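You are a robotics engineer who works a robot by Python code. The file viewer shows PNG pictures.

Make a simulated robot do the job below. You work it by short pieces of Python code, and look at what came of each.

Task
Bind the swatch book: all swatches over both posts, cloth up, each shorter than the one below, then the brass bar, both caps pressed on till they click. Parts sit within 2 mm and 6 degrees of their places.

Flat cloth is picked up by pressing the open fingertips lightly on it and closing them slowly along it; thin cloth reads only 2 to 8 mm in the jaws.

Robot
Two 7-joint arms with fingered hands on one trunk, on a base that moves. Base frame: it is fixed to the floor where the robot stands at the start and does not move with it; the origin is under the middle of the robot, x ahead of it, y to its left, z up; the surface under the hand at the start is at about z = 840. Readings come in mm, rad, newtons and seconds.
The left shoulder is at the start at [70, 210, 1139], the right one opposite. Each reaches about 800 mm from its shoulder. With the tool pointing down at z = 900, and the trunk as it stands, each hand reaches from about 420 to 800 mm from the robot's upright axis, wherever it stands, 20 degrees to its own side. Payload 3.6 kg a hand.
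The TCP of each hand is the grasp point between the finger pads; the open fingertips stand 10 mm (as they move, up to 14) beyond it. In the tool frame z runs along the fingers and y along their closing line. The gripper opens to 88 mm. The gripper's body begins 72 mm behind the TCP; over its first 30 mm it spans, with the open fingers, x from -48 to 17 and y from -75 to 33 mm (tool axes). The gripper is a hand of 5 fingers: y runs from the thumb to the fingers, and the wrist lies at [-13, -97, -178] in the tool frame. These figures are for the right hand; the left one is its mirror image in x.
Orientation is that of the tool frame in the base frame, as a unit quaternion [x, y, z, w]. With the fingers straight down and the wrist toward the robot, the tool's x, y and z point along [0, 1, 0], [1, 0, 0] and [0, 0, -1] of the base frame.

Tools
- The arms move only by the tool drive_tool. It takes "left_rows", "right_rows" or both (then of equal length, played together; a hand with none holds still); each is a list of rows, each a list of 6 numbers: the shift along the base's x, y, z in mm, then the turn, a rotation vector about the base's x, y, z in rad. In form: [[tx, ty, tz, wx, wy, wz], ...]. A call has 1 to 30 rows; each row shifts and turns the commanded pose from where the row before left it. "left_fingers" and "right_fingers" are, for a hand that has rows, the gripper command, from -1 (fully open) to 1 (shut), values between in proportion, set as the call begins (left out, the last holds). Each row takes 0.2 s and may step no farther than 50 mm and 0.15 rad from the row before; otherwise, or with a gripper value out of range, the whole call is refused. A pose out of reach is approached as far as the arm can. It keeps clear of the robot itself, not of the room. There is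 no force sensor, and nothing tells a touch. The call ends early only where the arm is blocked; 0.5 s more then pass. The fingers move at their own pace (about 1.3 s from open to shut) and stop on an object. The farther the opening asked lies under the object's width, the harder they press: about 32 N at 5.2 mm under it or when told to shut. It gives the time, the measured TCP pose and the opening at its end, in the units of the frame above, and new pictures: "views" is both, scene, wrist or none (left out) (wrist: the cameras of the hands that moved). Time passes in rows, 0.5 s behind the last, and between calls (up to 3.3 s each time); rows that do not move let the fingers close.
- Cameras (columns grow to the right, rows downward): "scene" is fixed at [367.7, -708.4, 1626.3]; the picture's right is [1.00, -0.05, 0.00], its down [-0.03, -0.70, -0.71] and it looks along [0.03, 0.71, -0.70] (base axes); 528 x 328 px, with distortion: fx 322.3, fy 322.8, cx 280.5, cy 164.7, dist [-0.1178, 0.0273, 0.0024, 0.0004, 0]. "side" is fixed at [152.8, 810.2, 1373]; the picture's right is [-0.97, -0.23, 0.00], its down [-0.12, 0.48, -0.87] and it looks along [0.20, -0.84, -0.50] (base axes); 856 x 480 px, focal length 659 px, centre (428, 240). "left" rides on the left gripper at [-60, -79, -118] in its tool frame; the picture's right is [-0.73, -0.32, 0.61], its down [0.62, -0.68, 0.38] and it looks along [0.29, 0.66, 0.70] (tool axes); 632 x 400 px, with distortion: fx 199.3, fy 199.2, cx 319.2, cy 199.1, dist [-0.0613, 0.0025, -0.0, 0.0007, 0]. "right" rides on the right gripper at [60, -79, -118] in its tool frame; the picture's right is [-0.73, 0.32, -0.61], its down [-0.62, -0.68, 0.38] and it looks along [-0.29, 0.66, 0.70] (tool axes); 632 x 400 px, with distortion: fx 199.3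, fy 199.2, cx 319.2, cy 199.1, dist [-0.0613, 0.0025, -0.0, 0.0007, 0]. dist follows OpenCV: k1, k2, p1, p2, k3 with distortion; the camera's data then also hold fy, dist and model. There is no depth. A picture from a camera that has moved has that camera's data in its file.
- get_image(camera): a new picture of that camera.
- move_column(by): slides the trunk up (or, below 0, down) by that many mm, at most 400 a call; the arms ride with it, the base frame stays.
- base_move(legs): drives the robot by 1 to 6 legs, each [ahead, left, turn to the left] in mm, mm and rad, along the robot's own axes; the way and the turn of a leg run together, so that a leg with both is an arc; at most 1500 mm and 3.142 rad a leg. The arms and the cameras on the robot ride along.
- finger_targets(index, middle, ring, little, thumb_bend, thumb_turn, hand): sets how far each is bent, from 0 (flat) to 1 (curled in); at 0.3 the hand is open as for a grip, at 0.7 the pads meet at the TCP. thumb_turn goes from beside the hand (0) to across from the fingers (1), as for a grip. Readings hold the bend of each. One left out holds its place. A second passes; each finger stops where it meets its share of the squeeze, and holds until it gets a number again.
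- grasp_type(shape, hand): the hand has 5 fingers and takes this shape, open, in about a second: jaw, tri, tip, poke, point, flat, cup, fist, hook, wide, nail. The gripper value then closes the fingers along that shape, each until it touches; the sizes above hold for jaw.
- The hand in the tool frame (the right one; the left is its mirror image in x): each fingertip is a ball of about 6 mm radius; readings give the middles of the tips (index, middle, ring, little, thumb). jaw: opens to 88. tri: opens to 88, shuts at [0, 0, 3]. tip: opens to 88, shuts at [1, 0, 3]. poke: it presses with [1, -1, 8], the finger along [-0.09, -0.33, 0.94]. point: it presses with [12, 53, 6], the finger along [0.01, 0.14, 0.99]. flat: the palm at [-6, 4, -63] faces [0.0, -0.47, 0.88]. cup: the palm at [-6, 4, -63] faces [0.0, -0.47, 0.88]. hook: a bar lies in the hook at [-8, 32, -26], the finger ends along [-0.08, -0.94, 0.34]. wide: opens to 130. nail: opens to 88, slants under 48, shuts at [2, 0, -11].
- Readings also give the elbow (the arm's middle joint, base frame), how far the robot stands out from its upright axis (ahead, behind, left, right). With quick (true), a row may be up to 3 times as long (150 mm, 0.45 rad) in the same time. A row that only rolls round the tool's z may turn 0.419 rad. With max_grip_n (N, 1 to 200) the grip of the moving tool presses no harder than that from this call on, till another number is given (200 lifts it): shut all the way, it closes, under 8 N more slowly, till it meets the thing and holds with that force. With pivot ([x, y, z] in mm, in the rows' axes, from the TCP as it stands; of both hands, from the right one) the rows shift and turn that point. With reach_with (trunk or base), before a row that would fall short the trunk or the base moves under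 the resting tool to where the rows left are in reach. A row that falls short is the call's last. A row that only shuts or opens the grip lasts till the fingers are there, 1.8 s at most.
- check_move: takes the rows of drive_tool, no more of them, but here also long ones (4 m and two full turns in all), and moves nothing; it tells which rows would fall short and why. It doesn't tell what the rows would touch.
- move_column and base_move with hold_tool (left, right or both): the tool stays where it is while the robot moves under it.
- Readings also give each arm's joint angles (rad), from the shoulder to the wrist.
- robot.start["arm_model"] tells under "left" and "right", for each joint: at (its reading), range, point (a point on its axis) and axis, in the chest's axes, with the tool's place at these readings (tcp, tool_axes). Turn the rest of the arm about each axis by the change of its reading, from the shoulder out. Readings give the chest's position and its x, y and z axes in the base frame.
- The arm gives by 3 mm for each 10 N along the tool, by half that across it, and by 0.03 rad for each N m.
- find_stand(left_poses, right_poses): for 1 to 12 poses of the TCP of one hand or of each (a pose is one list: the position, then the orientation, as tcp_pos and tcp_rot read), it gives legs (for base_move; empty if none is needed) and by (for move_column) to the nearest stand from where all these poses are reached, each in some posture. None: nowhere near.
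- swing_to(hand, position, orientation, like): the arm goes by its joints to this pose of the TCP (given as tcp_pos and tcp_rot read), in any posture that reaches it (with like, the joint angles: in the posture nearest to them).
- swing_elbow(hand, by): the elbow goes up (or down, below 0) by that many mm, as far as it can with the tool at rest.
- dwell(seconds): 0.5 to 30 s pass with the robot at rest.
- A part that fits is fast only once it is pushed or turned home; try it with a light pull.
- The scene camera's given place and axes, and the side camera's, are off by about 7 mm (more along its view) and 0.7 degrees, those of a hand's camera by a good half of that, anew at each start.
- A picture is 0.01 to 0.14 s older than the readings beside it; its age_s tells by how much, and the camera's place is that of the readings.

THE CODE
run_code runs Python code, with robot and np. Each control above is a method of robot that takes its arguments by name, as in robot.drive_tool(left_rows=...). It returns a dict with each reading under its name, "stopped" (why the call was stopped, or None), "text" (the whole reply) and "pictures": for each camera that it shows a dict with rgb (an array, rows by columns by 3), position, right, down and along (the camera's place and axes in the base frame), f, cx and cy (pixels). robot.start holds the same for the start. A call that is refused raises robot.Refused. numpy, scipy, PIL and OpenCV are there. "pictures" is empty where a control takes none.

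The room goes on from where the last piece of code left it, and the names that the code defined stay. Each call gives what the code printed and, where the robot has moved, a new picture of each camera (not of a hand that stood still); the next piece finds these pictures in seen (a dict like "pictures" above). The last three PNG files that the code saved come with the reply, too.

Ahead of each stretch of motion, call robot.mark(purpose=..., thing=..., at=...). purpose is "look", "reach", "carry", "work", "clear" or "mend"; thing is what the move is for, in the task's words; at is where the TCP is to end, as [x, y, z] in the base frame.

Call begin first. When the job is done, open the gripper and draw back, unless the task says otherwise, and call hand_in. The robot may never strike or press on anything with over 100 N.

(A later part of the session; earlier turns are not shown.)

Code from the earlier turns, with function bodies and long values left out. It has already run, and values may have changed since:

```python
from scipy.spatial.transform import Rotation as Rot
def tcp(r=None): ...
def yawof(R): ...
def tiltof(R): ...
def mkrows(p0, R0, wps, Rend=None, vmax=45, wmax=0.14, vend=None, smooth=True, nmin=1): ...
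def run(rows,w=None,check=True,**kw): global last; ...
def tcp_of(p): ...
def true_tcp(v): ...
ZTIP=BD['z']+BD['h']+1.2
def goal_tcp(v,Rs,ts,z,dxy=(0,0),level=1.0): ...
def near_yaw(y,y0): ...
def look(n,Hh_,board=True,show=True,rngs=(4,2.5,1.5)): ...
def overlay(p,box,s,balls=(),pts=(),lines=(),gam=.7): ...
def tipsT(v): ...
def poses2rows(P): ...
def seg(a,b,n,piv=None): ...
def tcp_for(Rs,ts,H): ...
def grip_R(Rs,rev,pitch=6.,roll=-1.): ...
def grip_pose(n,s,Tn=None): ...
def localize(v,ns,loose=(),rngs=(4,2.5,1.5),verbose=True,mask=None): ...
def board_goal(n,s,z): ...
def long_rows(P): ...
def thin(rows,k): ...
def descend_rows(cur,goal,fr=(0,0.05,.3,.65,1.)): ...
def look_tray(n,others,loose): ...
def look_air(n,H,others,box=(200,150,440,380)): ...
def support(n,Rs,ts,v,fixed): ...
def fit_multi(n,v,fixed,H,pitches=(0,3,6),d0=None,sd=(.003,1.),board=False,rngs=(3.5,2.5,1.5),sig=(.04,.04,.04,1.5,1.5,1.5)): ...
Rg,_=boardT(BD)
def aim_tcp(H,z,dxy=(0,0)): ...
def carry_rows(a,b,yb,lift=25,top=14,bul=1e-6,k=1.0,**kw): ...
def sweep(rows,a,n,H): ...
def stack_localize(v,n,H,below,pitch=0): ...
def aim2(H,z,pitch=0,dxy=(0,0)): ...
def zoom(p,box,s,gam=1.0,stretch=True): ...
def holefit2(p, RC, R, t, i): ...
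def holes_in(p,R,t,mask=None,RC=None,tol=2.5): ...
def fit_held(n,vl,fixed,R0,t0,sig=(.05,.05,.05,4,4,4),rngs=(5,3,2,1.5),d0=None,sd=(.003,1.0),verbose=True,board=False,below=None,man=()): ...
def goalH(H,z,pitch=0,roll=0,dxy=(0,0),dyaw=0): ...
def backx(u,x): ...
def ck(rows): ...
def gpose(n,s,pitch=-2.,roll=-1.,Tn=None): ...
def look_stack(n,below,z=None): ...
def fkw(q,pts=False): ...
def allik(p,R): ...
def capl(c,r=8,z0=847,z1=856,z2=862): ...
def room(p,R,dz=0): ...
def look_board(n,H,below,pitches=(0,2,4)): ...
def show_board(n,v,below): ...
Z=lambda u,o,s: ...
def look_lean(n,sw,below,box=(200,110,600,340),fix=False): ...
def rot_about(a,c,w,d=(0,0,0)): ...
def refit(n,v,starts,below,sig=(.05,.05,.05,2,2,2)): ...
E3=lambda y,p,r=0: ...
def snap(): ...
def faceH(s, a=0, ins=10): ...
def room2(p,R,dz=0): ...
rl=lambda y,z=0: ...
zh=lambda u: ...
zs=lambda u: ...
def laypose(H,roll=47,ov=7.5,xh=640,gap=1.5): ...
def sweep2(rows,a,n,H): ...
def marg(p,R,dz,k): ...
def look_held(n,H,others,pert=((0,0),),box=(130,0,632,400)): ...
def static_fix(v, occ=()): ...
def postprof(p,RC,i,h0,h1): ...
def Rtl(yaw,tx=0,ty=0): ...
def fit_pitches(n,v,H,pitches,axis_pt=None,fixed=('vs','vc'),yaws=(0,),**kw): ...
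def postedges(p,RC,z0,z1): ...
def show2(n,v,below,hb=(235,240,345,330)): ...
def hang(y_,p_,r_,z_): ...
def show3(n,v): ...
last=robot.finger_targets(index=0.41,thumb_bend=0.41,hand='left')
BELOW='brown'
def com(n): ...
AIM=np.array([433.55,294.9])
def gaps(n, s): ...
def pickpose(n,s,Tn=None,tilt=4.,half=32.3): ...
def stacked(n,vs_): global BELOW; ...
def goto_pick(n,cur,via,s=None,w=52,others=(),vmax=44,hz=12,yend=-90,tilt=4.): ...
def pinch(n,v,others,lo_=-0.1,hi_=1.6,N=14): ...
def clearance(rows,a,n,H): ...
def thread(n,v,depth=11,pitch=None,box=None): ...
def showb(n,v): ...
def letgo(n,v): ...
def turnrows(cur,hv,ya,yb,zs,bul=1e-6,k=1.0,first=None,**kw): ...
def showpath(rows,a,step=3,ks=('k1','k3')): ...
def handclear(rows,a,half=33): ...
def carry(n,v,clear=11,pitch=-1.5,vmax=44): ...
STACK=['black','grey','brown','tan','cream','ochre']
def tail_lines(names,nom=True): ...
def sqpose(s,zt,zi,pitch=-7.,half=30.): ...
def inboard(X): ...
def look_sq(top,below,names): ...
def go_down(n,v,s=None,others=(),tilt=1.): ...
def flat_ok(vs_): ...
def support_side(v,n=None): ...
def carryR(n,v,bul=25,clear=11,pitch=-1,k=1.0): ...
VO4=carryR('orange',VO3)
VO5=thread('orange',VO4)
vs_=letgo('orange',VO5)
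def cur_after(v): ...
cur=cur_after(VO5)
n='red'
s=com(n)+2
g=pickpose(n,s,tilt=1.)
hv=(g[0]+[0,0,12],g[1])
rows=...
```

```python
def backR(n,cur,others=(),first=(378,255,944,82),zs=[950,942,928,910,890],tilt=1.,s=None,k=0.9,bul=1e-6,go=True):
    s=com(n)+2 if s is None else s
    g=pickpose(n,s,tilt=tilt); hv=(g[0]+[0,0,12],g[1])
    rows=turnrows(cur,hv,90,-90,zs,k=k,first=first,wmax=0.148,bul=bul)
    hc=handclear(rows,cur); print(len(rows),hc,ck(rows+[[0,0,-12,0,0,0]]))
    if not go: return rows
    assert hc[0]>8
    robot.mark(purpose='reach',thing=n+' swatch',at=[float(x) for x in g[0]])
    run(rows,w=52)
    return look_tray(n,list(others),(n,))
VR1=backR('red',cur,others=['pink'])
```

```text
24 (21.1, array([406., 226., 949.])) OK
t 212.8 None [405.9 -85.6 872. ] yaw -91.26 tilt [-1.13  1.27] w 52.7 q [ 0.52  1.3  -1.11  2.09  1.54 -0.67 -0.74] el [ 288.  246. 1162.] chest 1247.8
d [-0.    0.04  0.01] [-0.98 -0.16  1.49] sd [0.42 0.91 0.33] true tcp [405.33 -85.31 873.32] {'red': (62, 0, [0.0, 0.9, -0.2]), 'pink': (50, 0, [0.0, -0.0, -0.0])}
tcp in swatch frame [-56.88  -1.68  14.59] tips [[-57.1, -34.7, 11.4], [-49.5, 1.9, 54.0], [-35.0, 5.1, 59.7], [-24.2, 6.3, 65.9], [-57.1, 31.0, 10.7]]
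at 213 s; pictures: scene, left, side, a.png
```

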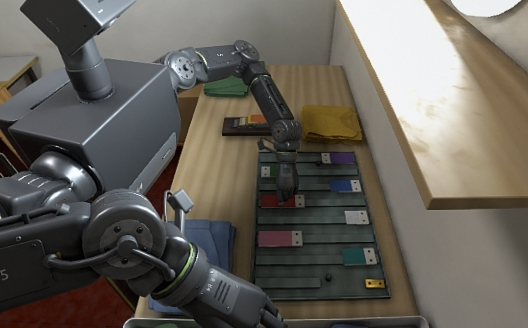

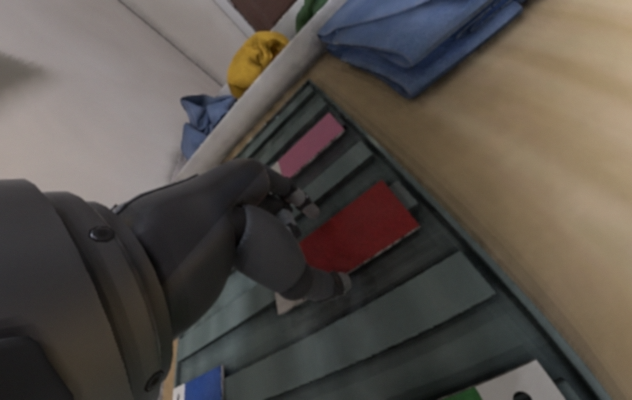

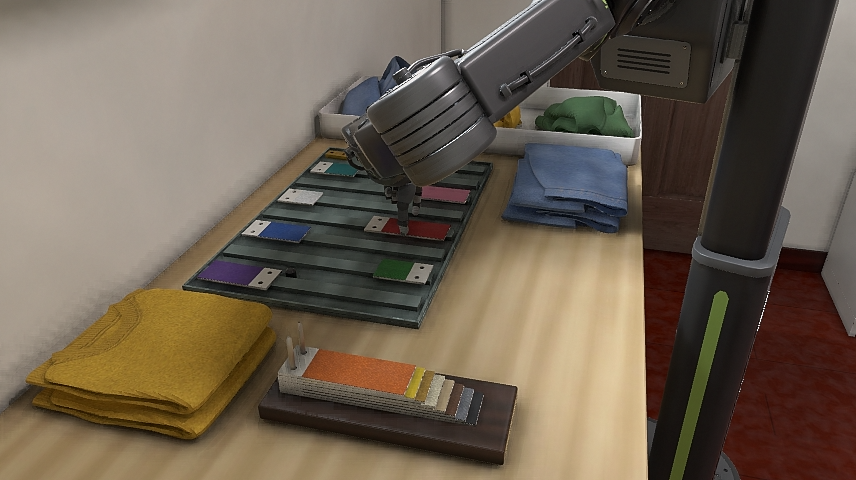

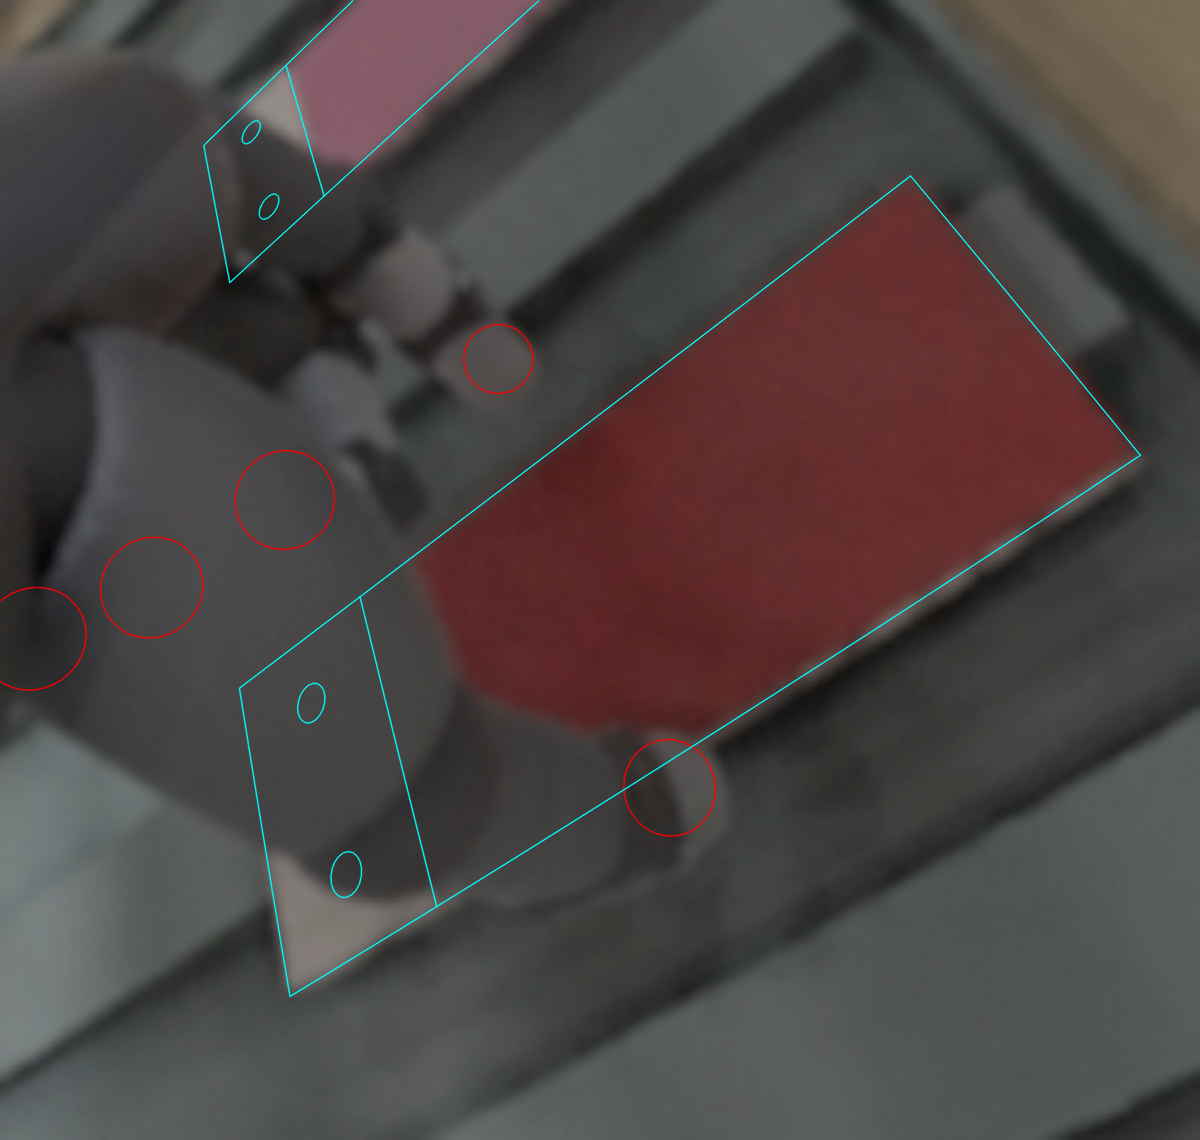

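```python
for n in ['red','pink','blue','teal','white']:
    s=com(n)+2
    for tl in (1,-3,-7):
        out=[]
        for z in (950,928):
            R=grip_R(Rg,0,tl+1,-.9); p=np.r_[AIM,z]+Rg@[-s,0,0]
            out.append([x[:34] for x in room2(p,R) if x[:2]=='k1'])
        print(n,tl,round(s,1),out)
```

```text
red 1 53.6 [['k1 psi -1.13..0.35 best 0.17 q [ 0'], ['k1 psi -1.22..0.35 best 0.19 q [ 0']]
red -3 53.6 [['k1 psi -1.31..0.17 best 0.19 q [ 0'], ['k1 psi -1.31..0.17 best 0.21 q [ 1']]
red -7 53.6 [['k1 psi -1.40..0.00 best 0.21 q [ 1'], ['k1 psi -1.40..0.61 best 0.23 q [ 1']]
pink 1 48.2 [['k1 psi -1.13..0.35 best 0.16 q [ 0'], ['k1 psi -1.22..0.35 best 0.18 q [ 0']]
pink -3 48.2 [['k1 psi -1.31..0.17 best 0.19 q [ 0'], ['k1 psi -1.31..0.17 best 0.21 q [ 1']]
pink -7 48.2 [['k1 psi -1.40..0.09 best 0.21 q [ 1'], ['k1 psi -1.40..0.00 best 0.23 q [ 1']]
blue 1 37.2 [['k1 psi -1.13..0.44 best 0.15 q [-0'], ['k1 psi -1.22..0.44 best 0.17 q [ 0']]
blue -3 37.2 [['k1 psi -1.22..0.26 best 0.18 q [ 0'], ['k1 psi -1.31..0.26 best 0.20 q [ 1']]
blue -7 37.2 [['k1 psi -1.40..0.09 best 0.20 q [ 1'], ['k1 psi -1.40..0.09 best 0.22 q [ 1']]
teal 1 31.9 [['k1 psi -1.13..0.44 best 0.15 q [ 0'], ['k1 psi -1.22..0.44 best 0.17 q [ 0']]
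teal -3 31.9 [['k1 psi -1.22..0.26 best 0.18 q [ 0'], ['k1 psi -1.31..0.26 best 0.20 q [ 0']]
teal -7 31.9 [['k1 psi -1.40..0.09 best 0.20 q [ 1'], ['k1 psi -1.40..0.09 best 0.22 q [ 1']]
white 1 21.3 [['k1 psi -1.13..0.44 best 0.14 q [ 0'], ['k1 psi -1.13..0.44 best 0.15 q [ 0']]
white -3 21.3 [['k1 psi -1.22..0.35 best 0.17 q [ 0'], ['k1 psi -1.31..0.26 best 0.19 q [ 0']]
white -7 21.3 [['k1 psi -1.40..0.17 best 0.19 q [ 1'], ['k1 psi -1.40..0.09 best 0.21 q [ 1']]
at 213 s; pictures: none, as the robot has not moved
```

```python
n='red'
VR2=go_down(n,VR1,others=['pink'],tilt=0.)
```

```text
move [  3.28   1.58 -13.59]
t 213.9 None [410.9 -83.2 857.5] yaw -91.95 tilt [-0.57  0.12] w 52.7 q [ 0.55  1.28 -1.16  2.05  1.51 -0.65 -0.77] el [ 288.  246. 1158.] chest 1248.1
d [-0.01  0.   -0.01] [-1.05  0.61  1.91] sd [0.42 0.88 0.28] true tcp [409.04 -83.83 859.22] {'red': (50, 0, [-0.1, -0.2, -0.0]), 'pink': (54, 0, [0.0, -0.0, -0.0])}
tcp in swatch frame [-53.17   0.07   0.49] tips [[-53.7, -32.9, -3.1], [-46.4, 3.1, 40.1], [-32.0, 6.2, 46.0], [-21.3, 7.2, 52.5], [-53.0, 32.8, -3.0]]
at 214 s; pictures: scene, left, side, a.png
```

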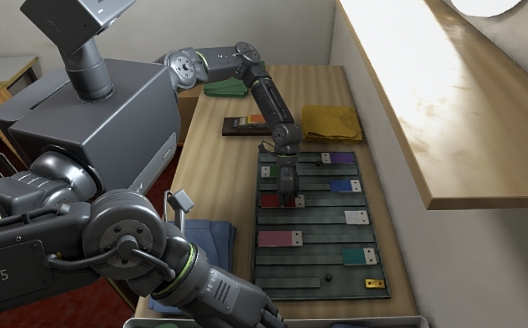

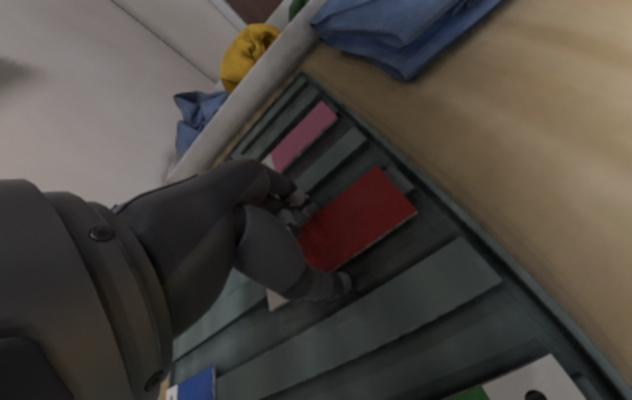

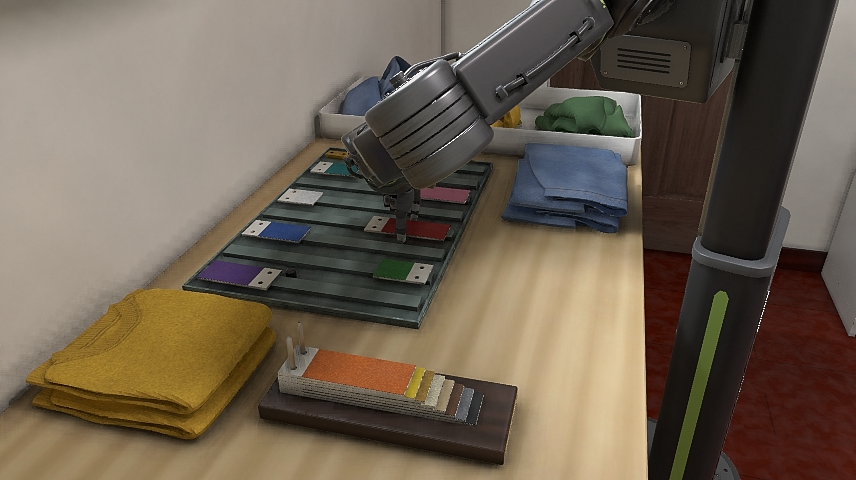

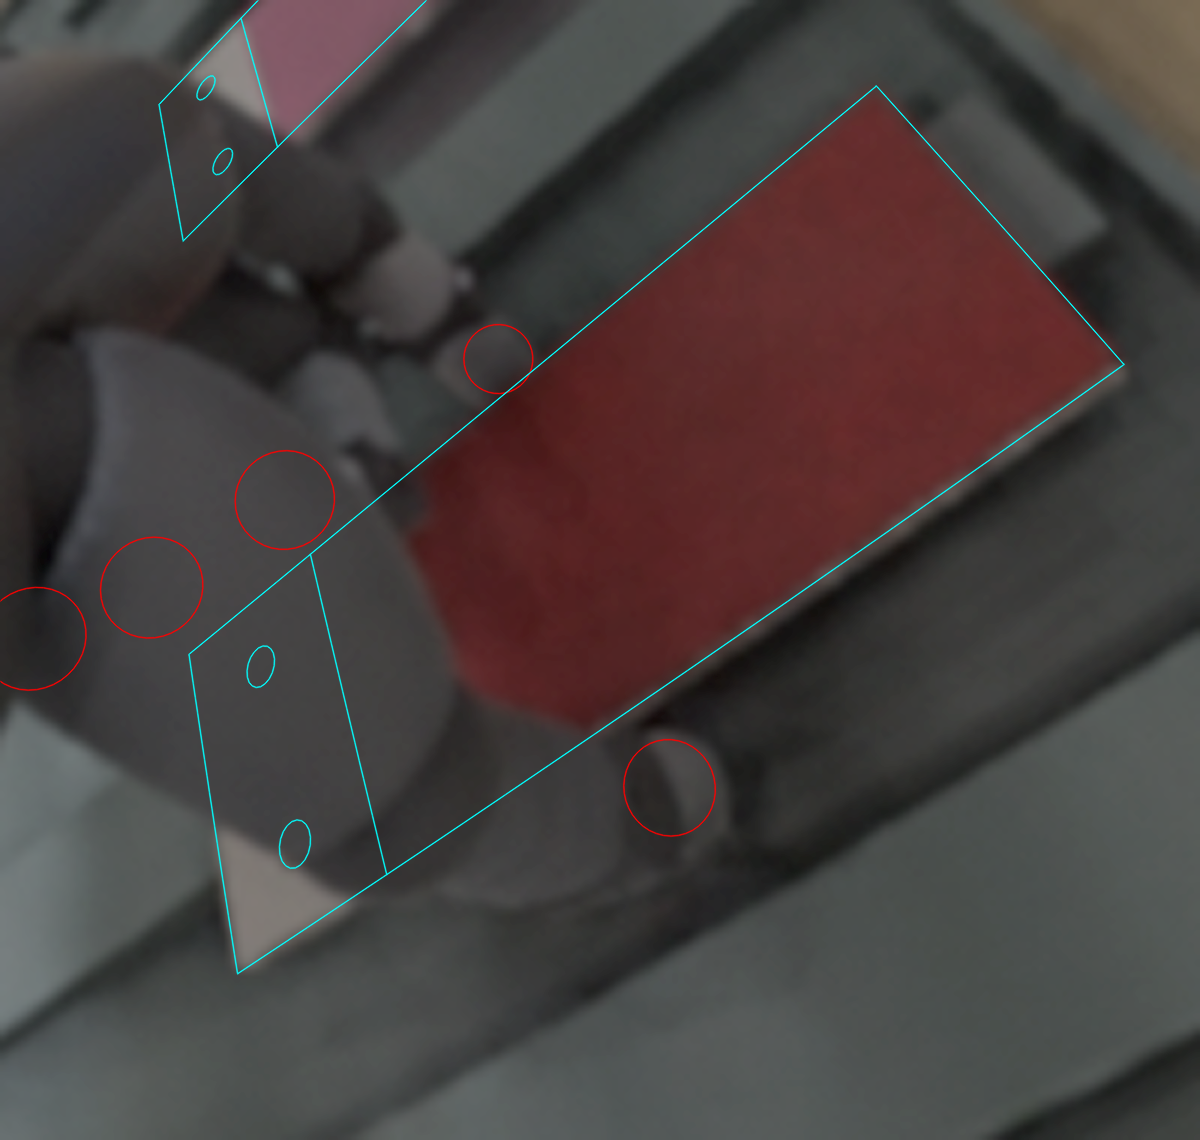

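```python
VR3=pinch('red',VR2,['pink'])
def carry_plan(n,v,clear=11,pitch=-1.,vmax=44,bx=0):
    H=v['H']; cur=true_tcp(v); g=goalH(H,ZTIP+3+clear,pitch=pitch); a=cur[0]; b=g[0]; y0=near_yaw(yawof(cur[1]),-90); y1=near_yaw(yawof(g[1]),-90)
    L=np.linalg.norm(b[:2]-a[:2]); pt=lambda d,z:(*(a[:2]+(b[:2]-a[:2])*d/L+[bx*np.sin(np.pi*d/L),0]),z,y0+(y1-y0)*d/L)
    rows=mkrows(a,cur[1],[pt(1,a[2]+20),pt(min(70,L*.3),a[2]+62),pt(L-110,b[2]+4),pt(L-20,b[2]+3),(*b,y1)],Rend=g[1],vmax=vmax)
    print(b,'%.1f'%y1,np.degrees(tiltof(g[1])),len(rows),clearance(rows,cur,n,H),ck(rows+[[0,0,-30,0,0,0]])); return rows,cur,b
rows,cur,b=carry_plan('red',VR3,bx=25); showpath(rows,cur,2)
```

```text
t 215.1 None [410.7 -83.1 857.4] yaw -91.95 tilt [-0.57  0.12] w 41.3 q [ 0.55  1.28 -1.16  2.05  1.51 -0.65 -0.77] el [ 288.  246. 1158.] chest 1248.1
[[-1.2, 27.6, 2.6], [7.1, -3.8, -44.1], [21.1, -4.9, -49.8], [29.9, -5.5, -54.4], [-0.2, -28.1, 1.6]]
d [-0.02  0.01  0.  ] [-1.13  0.21  1.61] sd [0.42 0.91 0.28] true tcp [408.72 -84.2  858.88] {'red': (51, 0, [-0.1, -0.1, -0.8]), 'pink': (53, 0, [0.0, -0.0, -0.0])}
tcp in swatch frame [-53.4   -0.96   0.16] tips [[-54.3, -28.6, -2.2], [-46.3, 3.4, 44.2], [-32.3, 4.7, 49.9], [-23.5, 5.4, 54.5], [-53.9, 27.1, -1.7]]
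red t [462.07 -85.89 858.5 ] yaw -2.40 head up -0.05 roll 1.19 sd [0.49 0.17 0.22 0.17 0.35 0.2 ] n [(69, 0)] med 0.12
[[-54.4, -28.2, -1.4], [-53.8, 27.5, -2.1]]
[380.21 295.52 950.21] -90.8 [-1.73  1.07 -0.  ] 12 (11.0, array([380., 296., 950.])) OK
[412. -65. 900.] -92 ['k1 psi -0.96..-0.44 best 0.17 q [-1.   2.3  0.   2.1 -2.3 -0.2 -2.8] el [ 384.  152. 1341.]', 'k3 psi -2.18..-1.13 best 0.39 q [-0.1  1.2 -0.3  2.1  1.5 -1.  -0.8] el [ 241.  254. 1120.]']
[417.  13. 929.] -92 ['k1 psi -1.31..-0.09 best 0.43 q [ 0.6  1.6 -1.2  2.1  2.  -0.7 -1.2] el [ 245.  284. 1248.]', 'k3 psi -2.01..-1.40 best 0.43 q [-0.7  1.4  0.3  2.1  1.8 -0.9 -1.1] el [ 216.  287. 1191.]']
[414.  93. 946.] -91 ['k1 psi -1.83..0.09 best 0.54 q [ 0.9  1.8 -1.5  2.   2.3 -0.9 -1.6] el [ 203.  295. 1274.]', 'k3 psi -1.83..0.09 best 0.17 q [-0.9  1.1  0.7  2.   1.9 -1.2 -1.3] el [ 158.  290. 1163.]']
[409. 175. 954.] -91 ['k1 psi -1.66..0.17 best 0.39 q [ 0.9  1.9 -1.5  1.8  2.4 -1.  -1.8] el [ 182.  298. 1289.]', 'k3 psi -1.66..0.17 best 0.19 q [ 2.5  0.8  2.3  1.8 -2.6 -1.  -2.8] el [ 332.  185. 1391.]']
[391. 256. 954.] -91 ['k1 psi -1.40..0.26 best 0.23 q [ 0.8  1.9 -1.5  1.5  2.6 -1.2 -2.1] el [ 182.  296. 1303.]', 'k3 psi -0.09..0.26 best 0.14 q [ 2.5  1.   2.2  1.5 -2.6 -1.2 -2.9] el [ 320.  213. 1367.]']
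[380. 296. 950.] -91 ['k1 psi -1.22..0.26 best 0.16 q [ 0.7  1.9 -1.5  1.4  2.7 -1.2 -2.3] el [ 188.  295. 1301.]', 'k3 psi 0.00..0.26 best 0.15 q [ 2.5  1.   2.2  1.4 -2.7 -1.2 -2.9] el [ 307.  232. 1348.]']
at 215 s; pictures: scene, left, side, a.png
```

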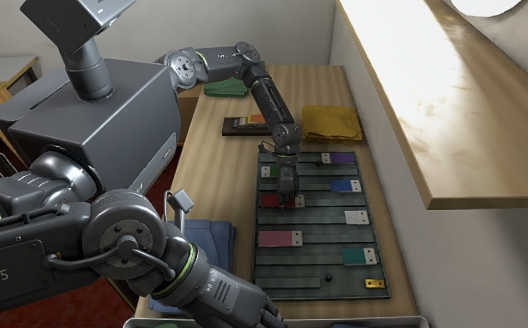

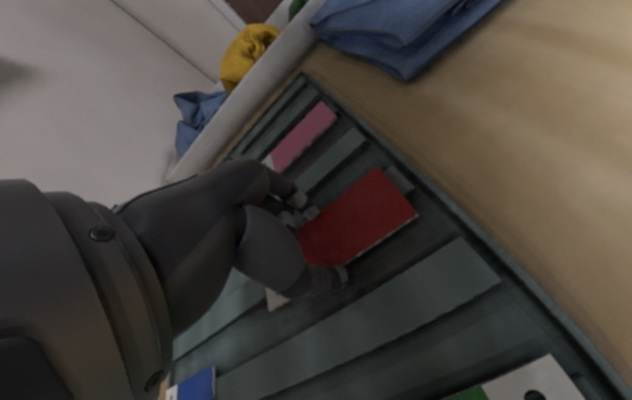

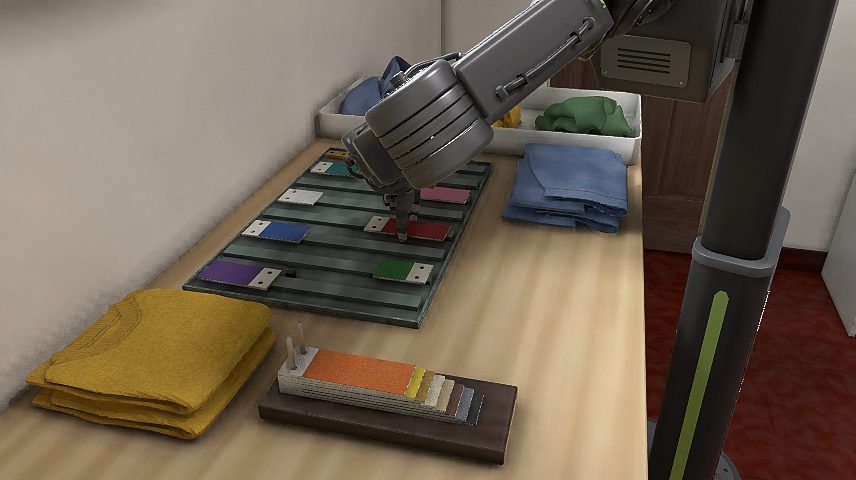

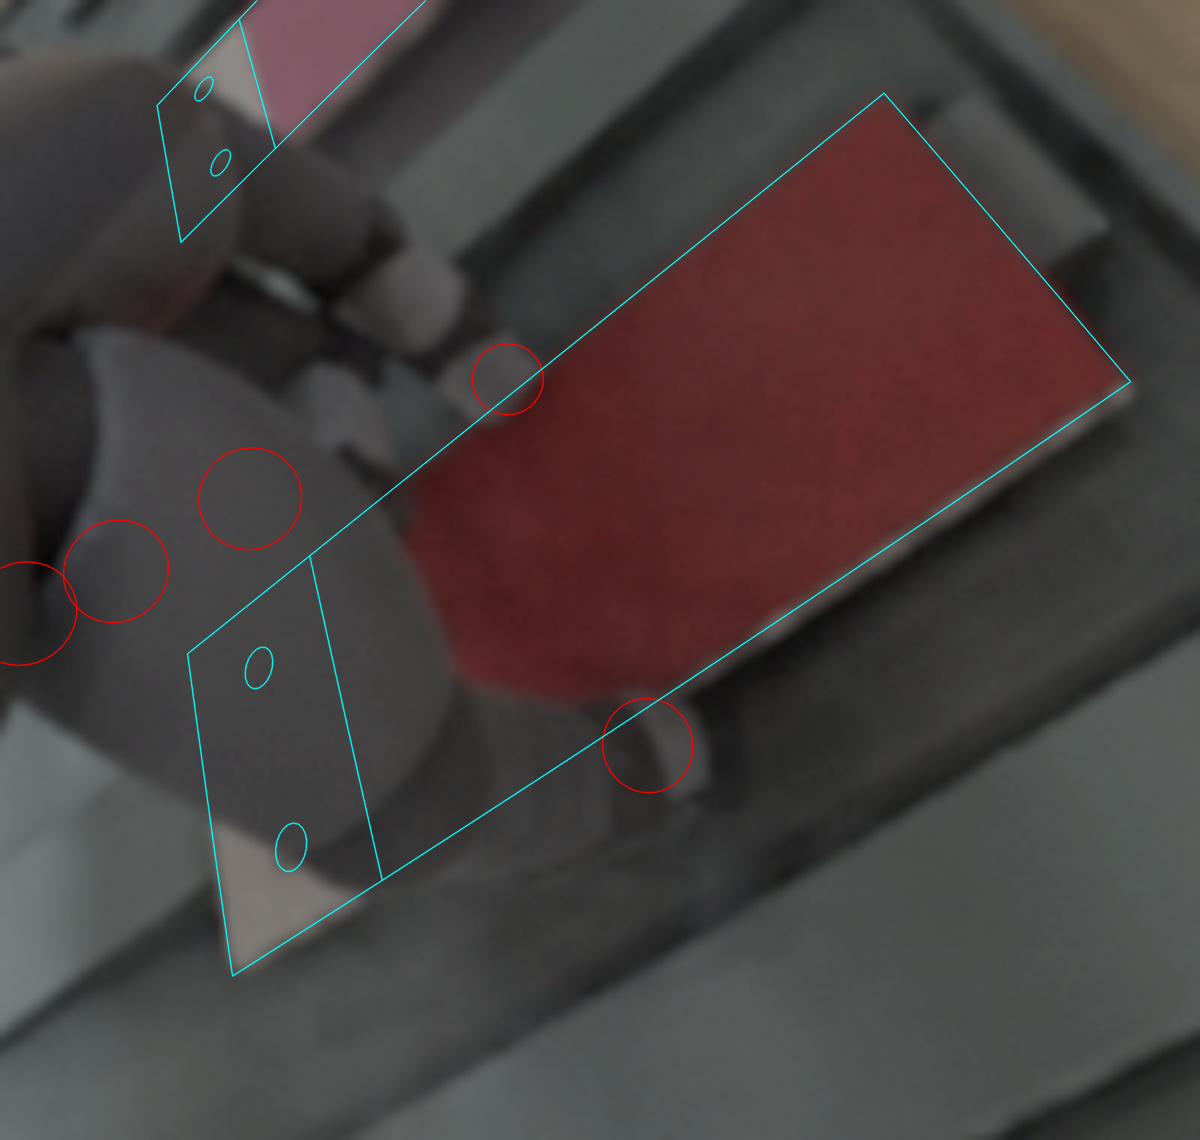

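```python
VR4=carry('red',VR3,clear=11,pitch=-1)
```

```text
[380.21 295.52 950.21] -90.8 [-1.73  1.07 -0.  ] 12 (11.0, array([380., 296., 950.])) OK
t 218.1 None [382.8 295.9 949.5] yaw -90.57 tilt [-2.06  1.27] w 40.8 q [ 0.71  1.88 -1.53  1.37  2.71 -1.26 -2.27] el [ 192.  292. 1298.] chest 1248.8
[[0.4, 26.9, 3.7], [7.0, -2.1, -49.2], [21.6, -3.2, -54.7], [30.8, -4.3, -60.6], [-0.2, -28.1, 1.6]]
red score 166 (start 3) t [437.24 295.54 947.11] yaw -0.57 head up -0.90 roll -0.38 d [-0.15 -0.06  0.05] [ 2.05 -2.04  1.87]
   tcp in swatch frame [-54.19  -0.56   1.  ] pitch in hand -0.09 tips [[-53.9, -27.6, -1.9], [-47.1, 3.0, 50.1], [-32.5, 4.2, 55.5], [-23.3, 5.4, 61.4], [-54.3, 27.5, -1.4]]
   off aim [3.66 0.63] height of underside over tips 9.2 yaw err 0.66
at 218 s; pictures: scene, left, side, a.png
```

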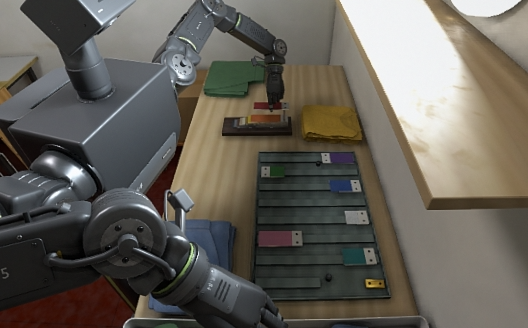

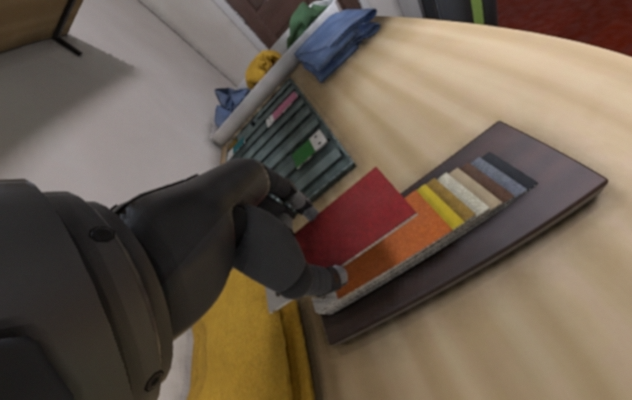

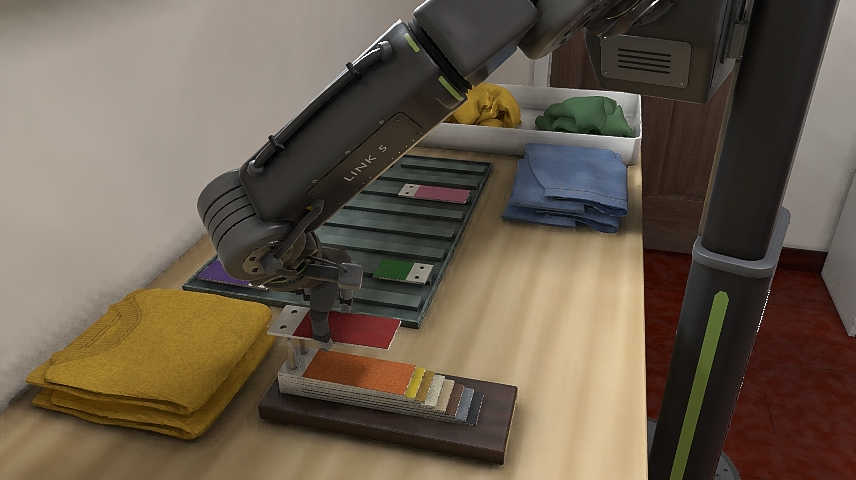

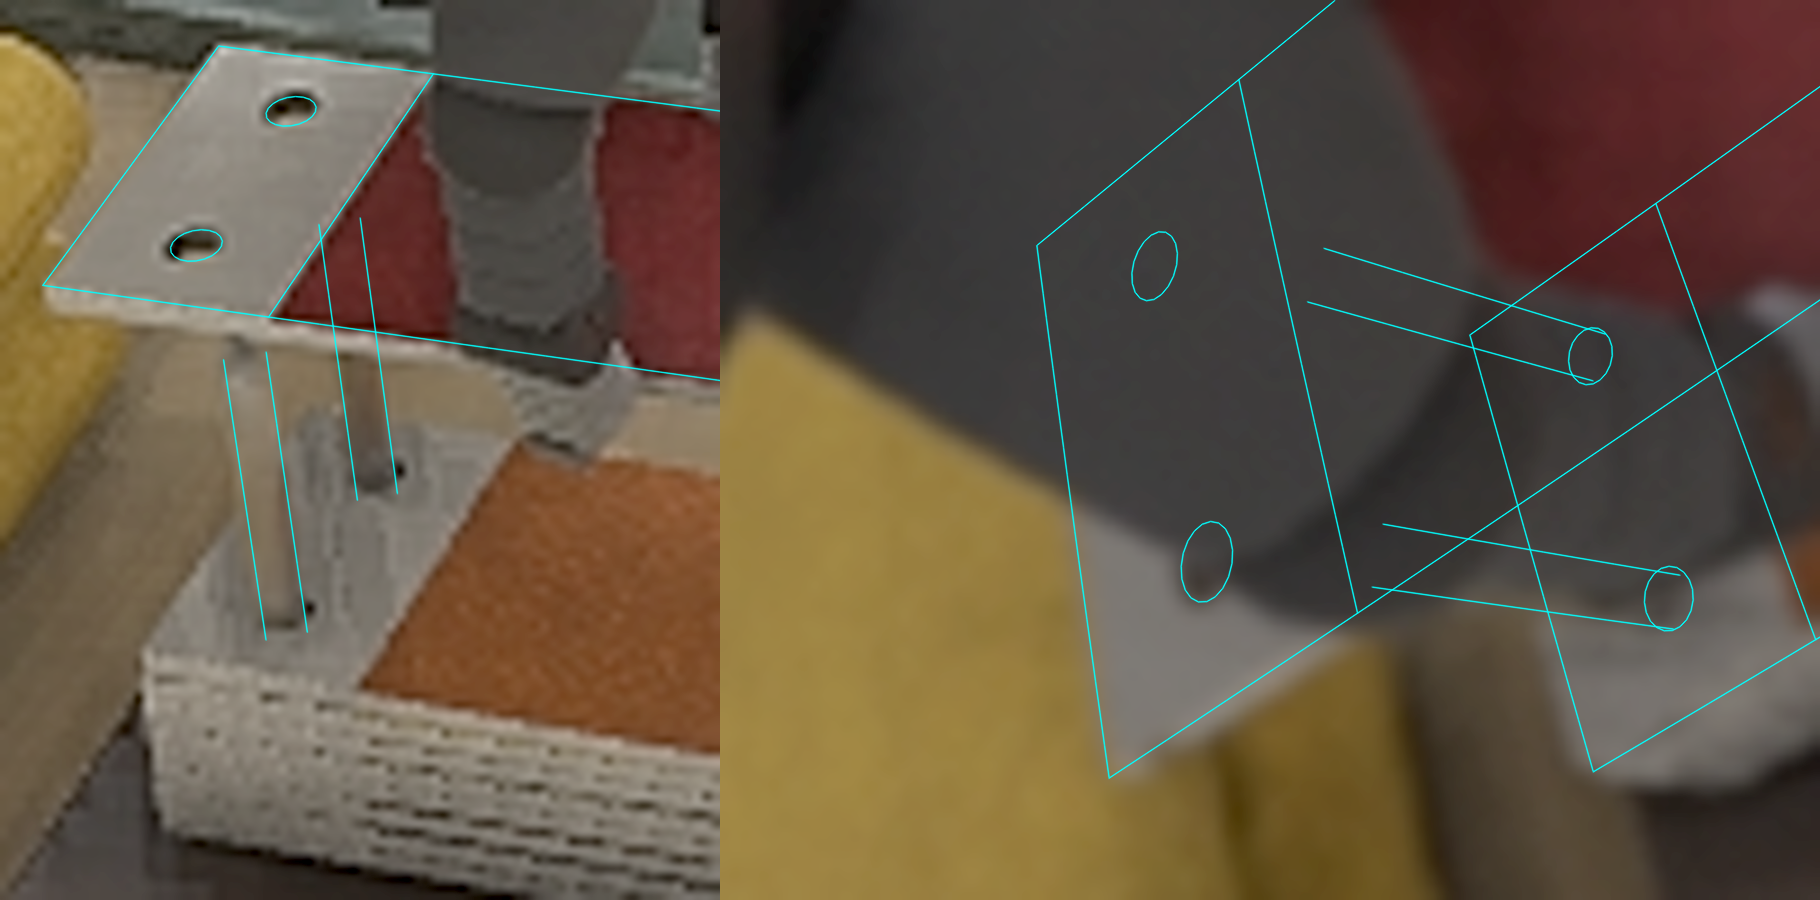

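```python
def near(n,v,h=3.0,pitch=None):
    H=v['H']; cur=true_tcp(v); Rs,ts=v['sw']
    pt=np.degrees(np.arcsin(Rs[2,0])) if pitch is None else pitch; rl=np.degrees(np.arcsin(Rs[2,1]))
    g=goalH(H,ZTIP+3+h,pitch=pt,roll=rl); d=g[0]-cur[0]; w=Rot.from_matrix(g[1]@cur[1].T).as_rotvec(); print('move',d,np.degrees(w))
    run([[float(x) for x in np.r_[d,w]*f] for f in (.55,.45)])
    v=look_board(n,H,BELOW,pitches=(-3,0,3)); showb(n,v); return v
VR5=near('red',VR4)
```

```text
move [-3.66 -0.01 -6.17] [ 0.   -0.   -0.66]
t 219.1 None [379.1 296.6 942.3] yaw -91.15 tilt [-1.93  1.28] w 40.6 q [ 0.71  1.87 -1.55  1.38  2.72 -1.25 -2.29] el [ 190.  293. 1297.] chest 1248.8
red score 171 (start 3) t [432.79 294.23 940.88] yaw -1.66 head up -1.41 roll -0.27 d [-0.09 -0.03  0.02] [-0.67 -1.71  2.24]
   tcp in swatch frame [-53.65  -0.69   1.06] pitch in hand 0.33 tips [[-53.1, -27.7, -1.8], [-47.0, 2.9, 50.2], [-32.4, 4.3, 55.8], [-23.2, 5.6, 61.7], [-54.0, 27.3, -1.4]]
   off aim [-0.79 -0.68] height of underside over tips 2.9 yaw err -0.43
at 219 s; pictures: scene, left, side, a.png
```

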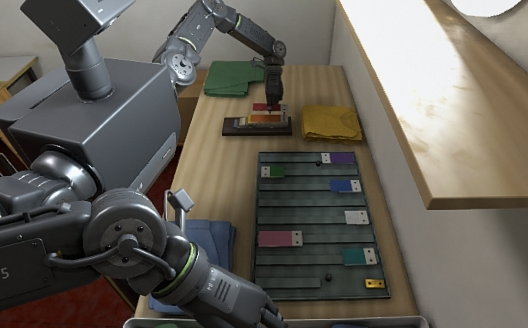

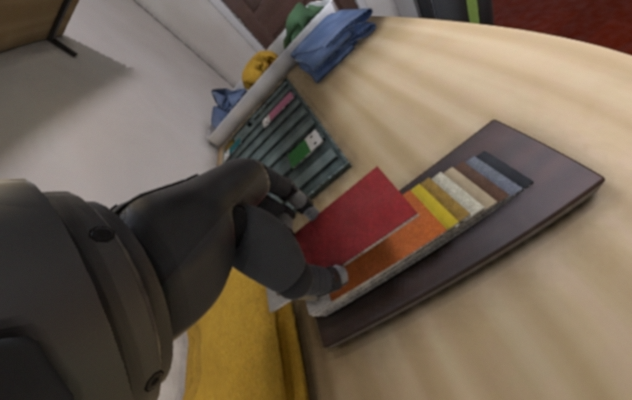

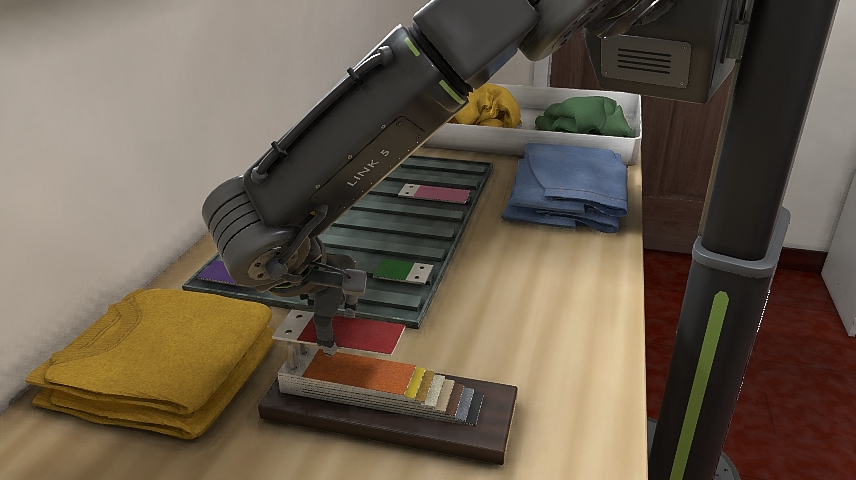

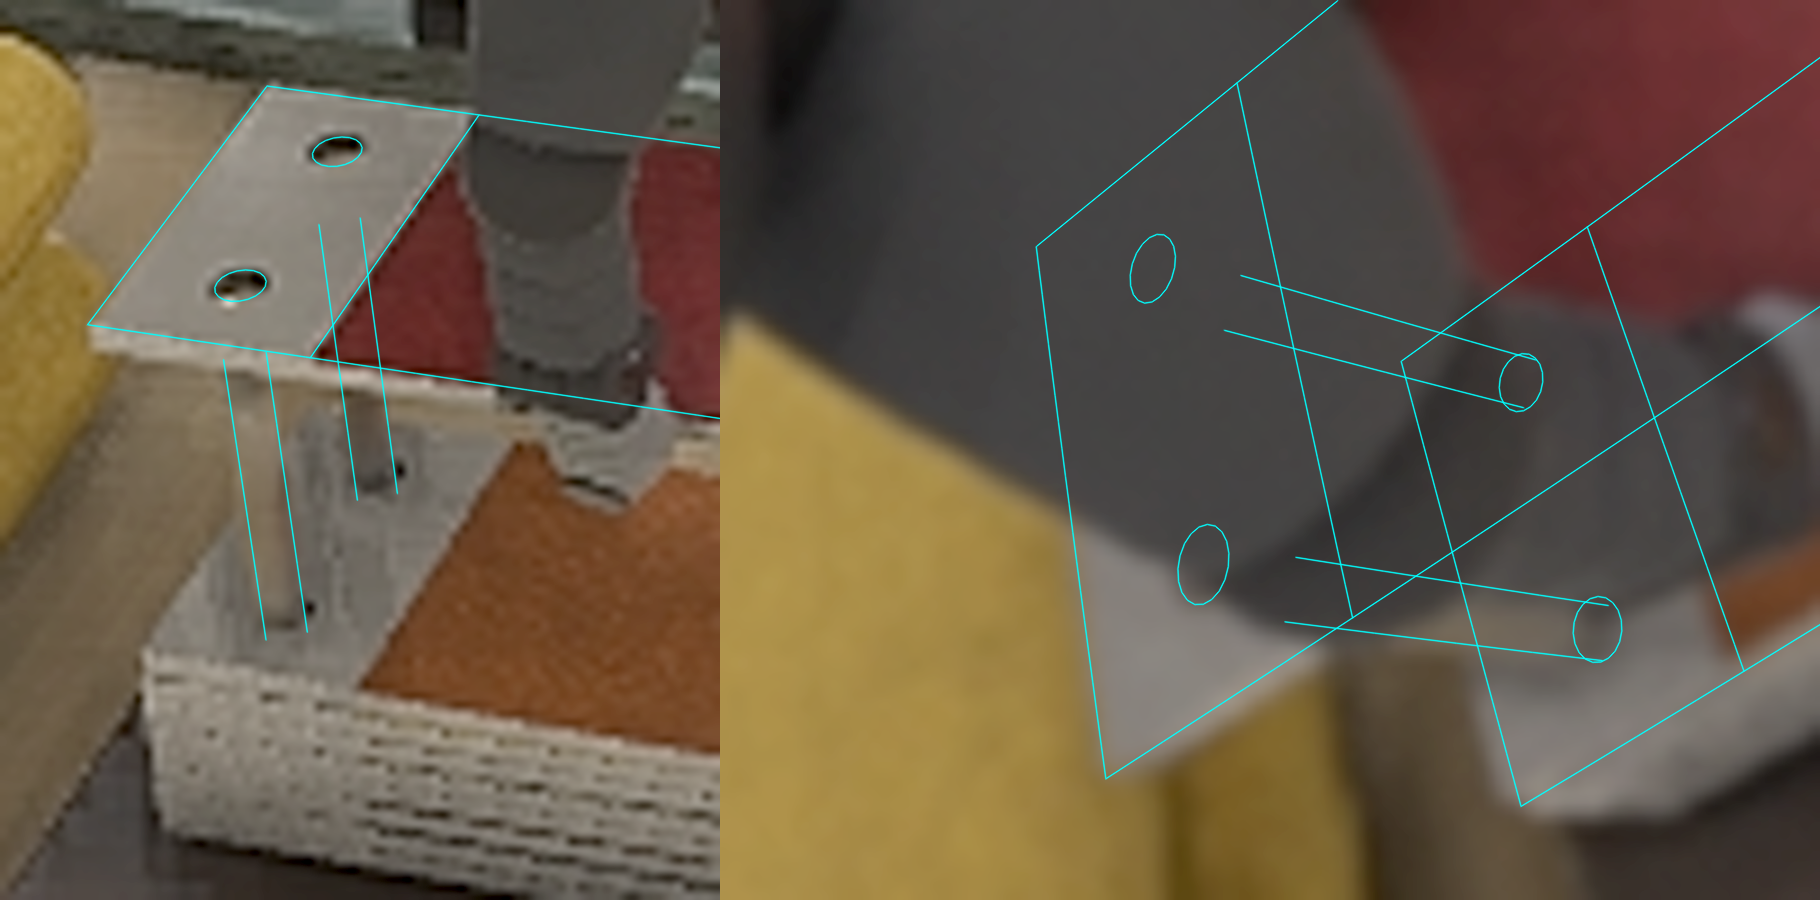

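```python
def thread2(n,v,depth=11,gain=.7,pitch=None):
    H=v['H']; cur=true_tcp(v); Rs,ts=v['sw']
    pt=np.degrees(np.arcsin(Rs[2,0])) if pitch is None else pitch; rl=np.degrees(np.arcsin(Rs[2,1]))
    g=goalH(H,ZTIP+3-depth,pitch=pt,roll=rl); d=g[0]-cur[0]; w=Rot.from_matrix(g[1]@cur[1].T).as_rotvec(); print('move',d,np.degrees(w))
    h=ts[2]-3-ZTIP; z1=-max(min(h*.6,6),0); rest=d[2]-z1
    rows=[[d[0]*gain,d[1]*gain,z1,*(w*gain)],[0,0,rest*.3,0,0,0],[0,0,rest*.35,0,0,0],[0,0,rest*.35,0,0,0]]
    run([[float(x) for x in r] for r in rows]); print(last['left_fingertips'])
    v=look_board(n,H,BELOW,pitches=(0,3,6,9)); showb(n,v); return v
VR6=thread2('red',VR5)
```

```text
move [  0.79   0.28 -13.94] [ 0.   -0.    0.43]
t 220.4 None [378.3 296.3 929.3] yaw -91.15 tilt [-1.93  1.28] w 40.9 q [ 0.71  1.84 -1.58  1.36  2.73 -1.23 -2.31] el [ 198.  293. 1289.] chest 1248.8
[[0.4, 26.9, 3.7], [7.0, -2.1, -49.2], [21.6, -3.2, -54.7], [30.8, -4.3, -60.6], [-0.2, -28.1, 1.6]]
red score 154 (start 9) t [432.89 294.4  931.68] yaw -1.15 head up 3.56 roll 0.19 d [-0.09 -0.1   0.01] [ 0.83 -2.3   1.74]
   tcp in swatch frame [-53.87  -0.56   1.13] pitch in hand -4.72 tips [[-53.8, -27.6, -1.6], [-42.8, 3.4, 49.5], [-27.8, 4.6, 53.7], [-18.2, 5.9, 58.8], [-54.2, 27.5, -1.5]]
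   off aim [-0.57 -0.5 ] height of underside over tips -6.3 yaw err 0.09
at 220 s; pictures: scene, left, side, a.png
```

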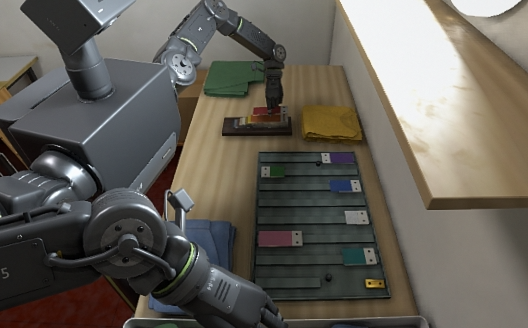

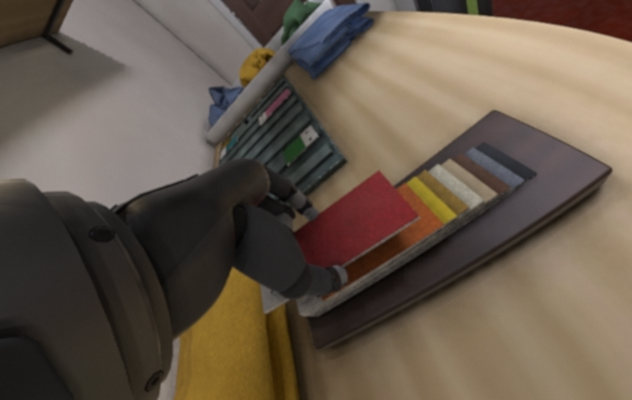

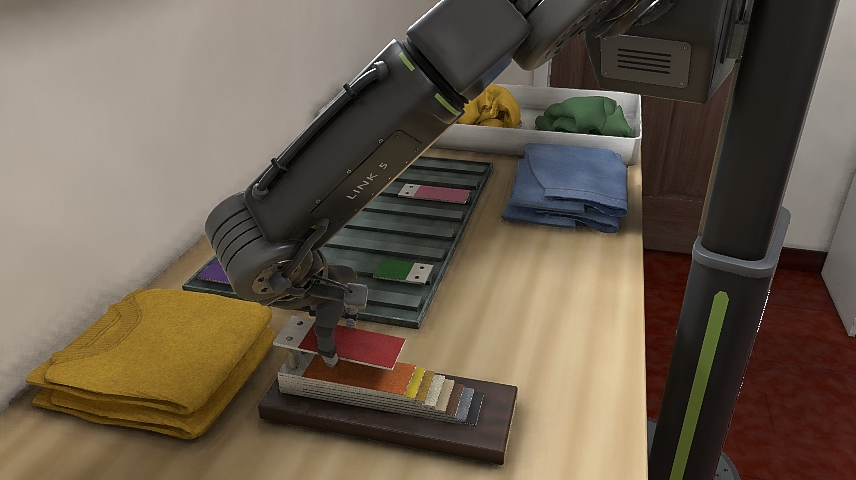

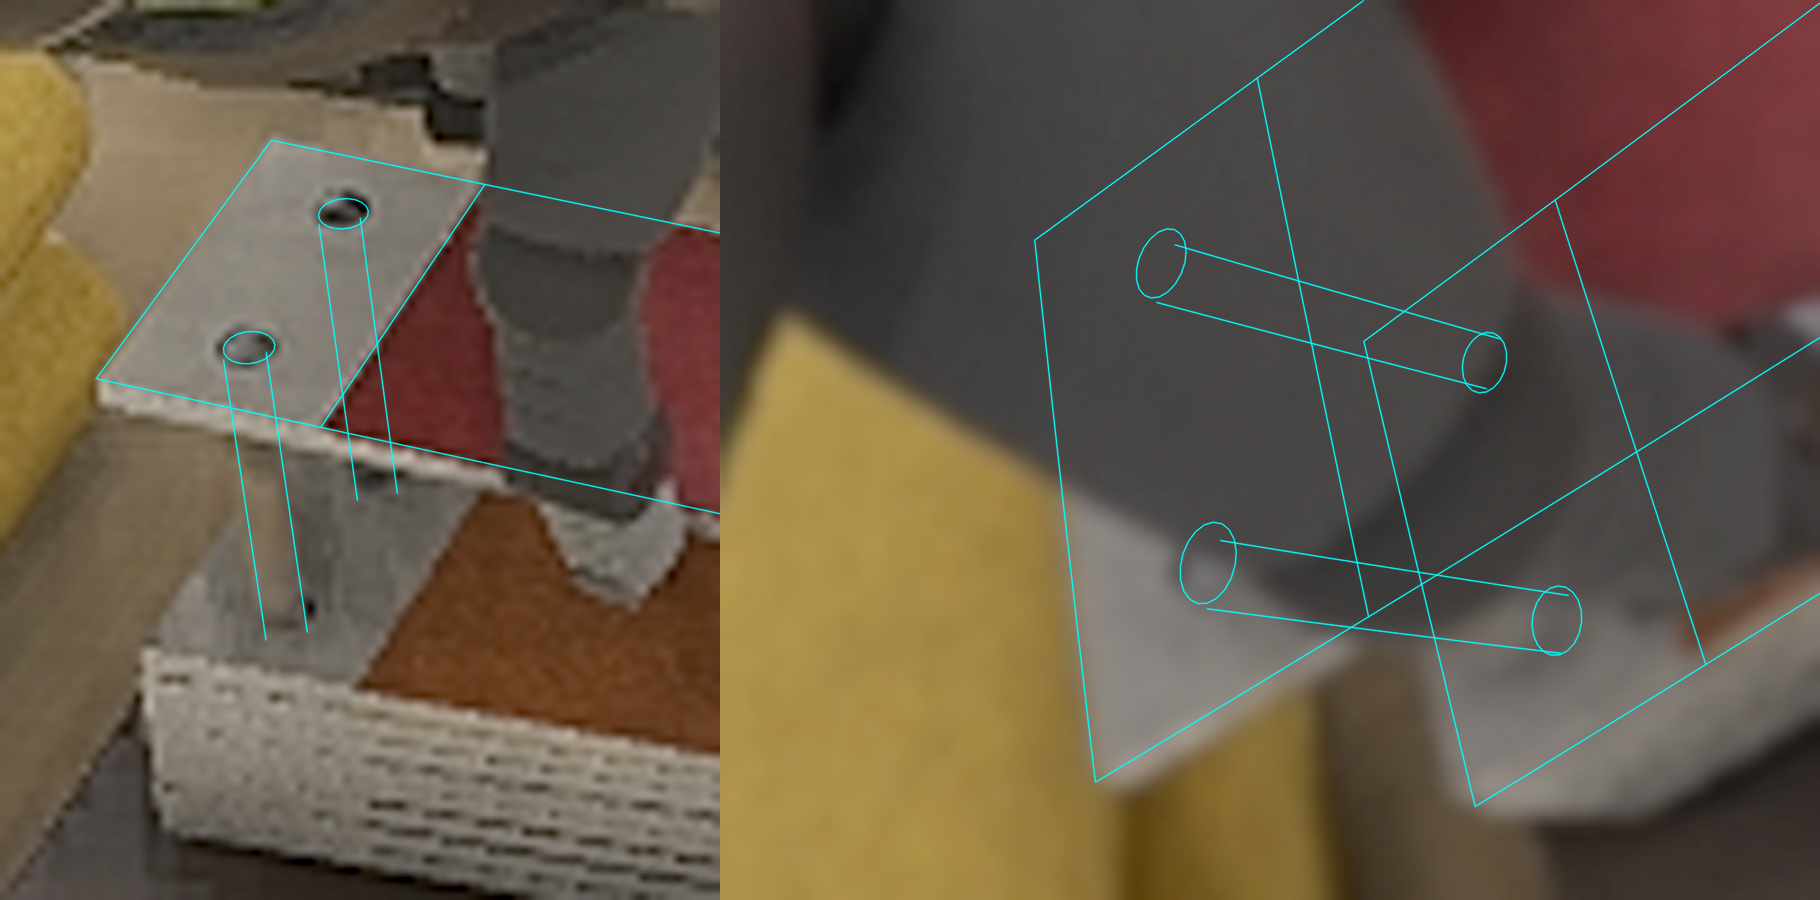

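```python
def ease(n,v,dz=-3.,pitch=-1.,gain=1.2,go=True):
    H=v['H']; cur=true_tcp(v); Rs,ts=v['sw']; rl=np.degrees(np.arcsin(Rs[2,1]))
    g=goalH(H,ts[2],pitch=pitch,roll=rl); d=g[0]-cur[0]; w=Rot.from_matrix(g[1]@cur[1].T).as_rotvec(); print('move',d,np.degrees(w))
    rows=[[d[0]*gain*.7,d[1]*gain*.7,0,*(w*.25)],[d[0]*gain*.3,d[1]*gain*.3,dz*.3,*(w*.4)],[0,0,dz*.7,*(w*.35)]]
    print(np.round(rows,3))
    if not go: return
    run([[float(x) for x in r] for r in rows]); print(last['left_fingertips'])
    v=look_board(n,H,BELOW,pitches=(-3,0,3,6,9)); showb(n,v); return v
ease('red',VR6,go=False)
```

```text
move [0.68 0.57 4.29] [ 0.09  4.56 -0.09]
[[ 0.57  0.48  0.    0.    0.02 -0.  ]
 [ 0.25  0.21 -0.9   0.    0.03 -0.  ]
 [ 0.    0.   -2.1   0.    0.03 -0.  ]]
at 220 s; pictures: none, as the robot has not moved
```

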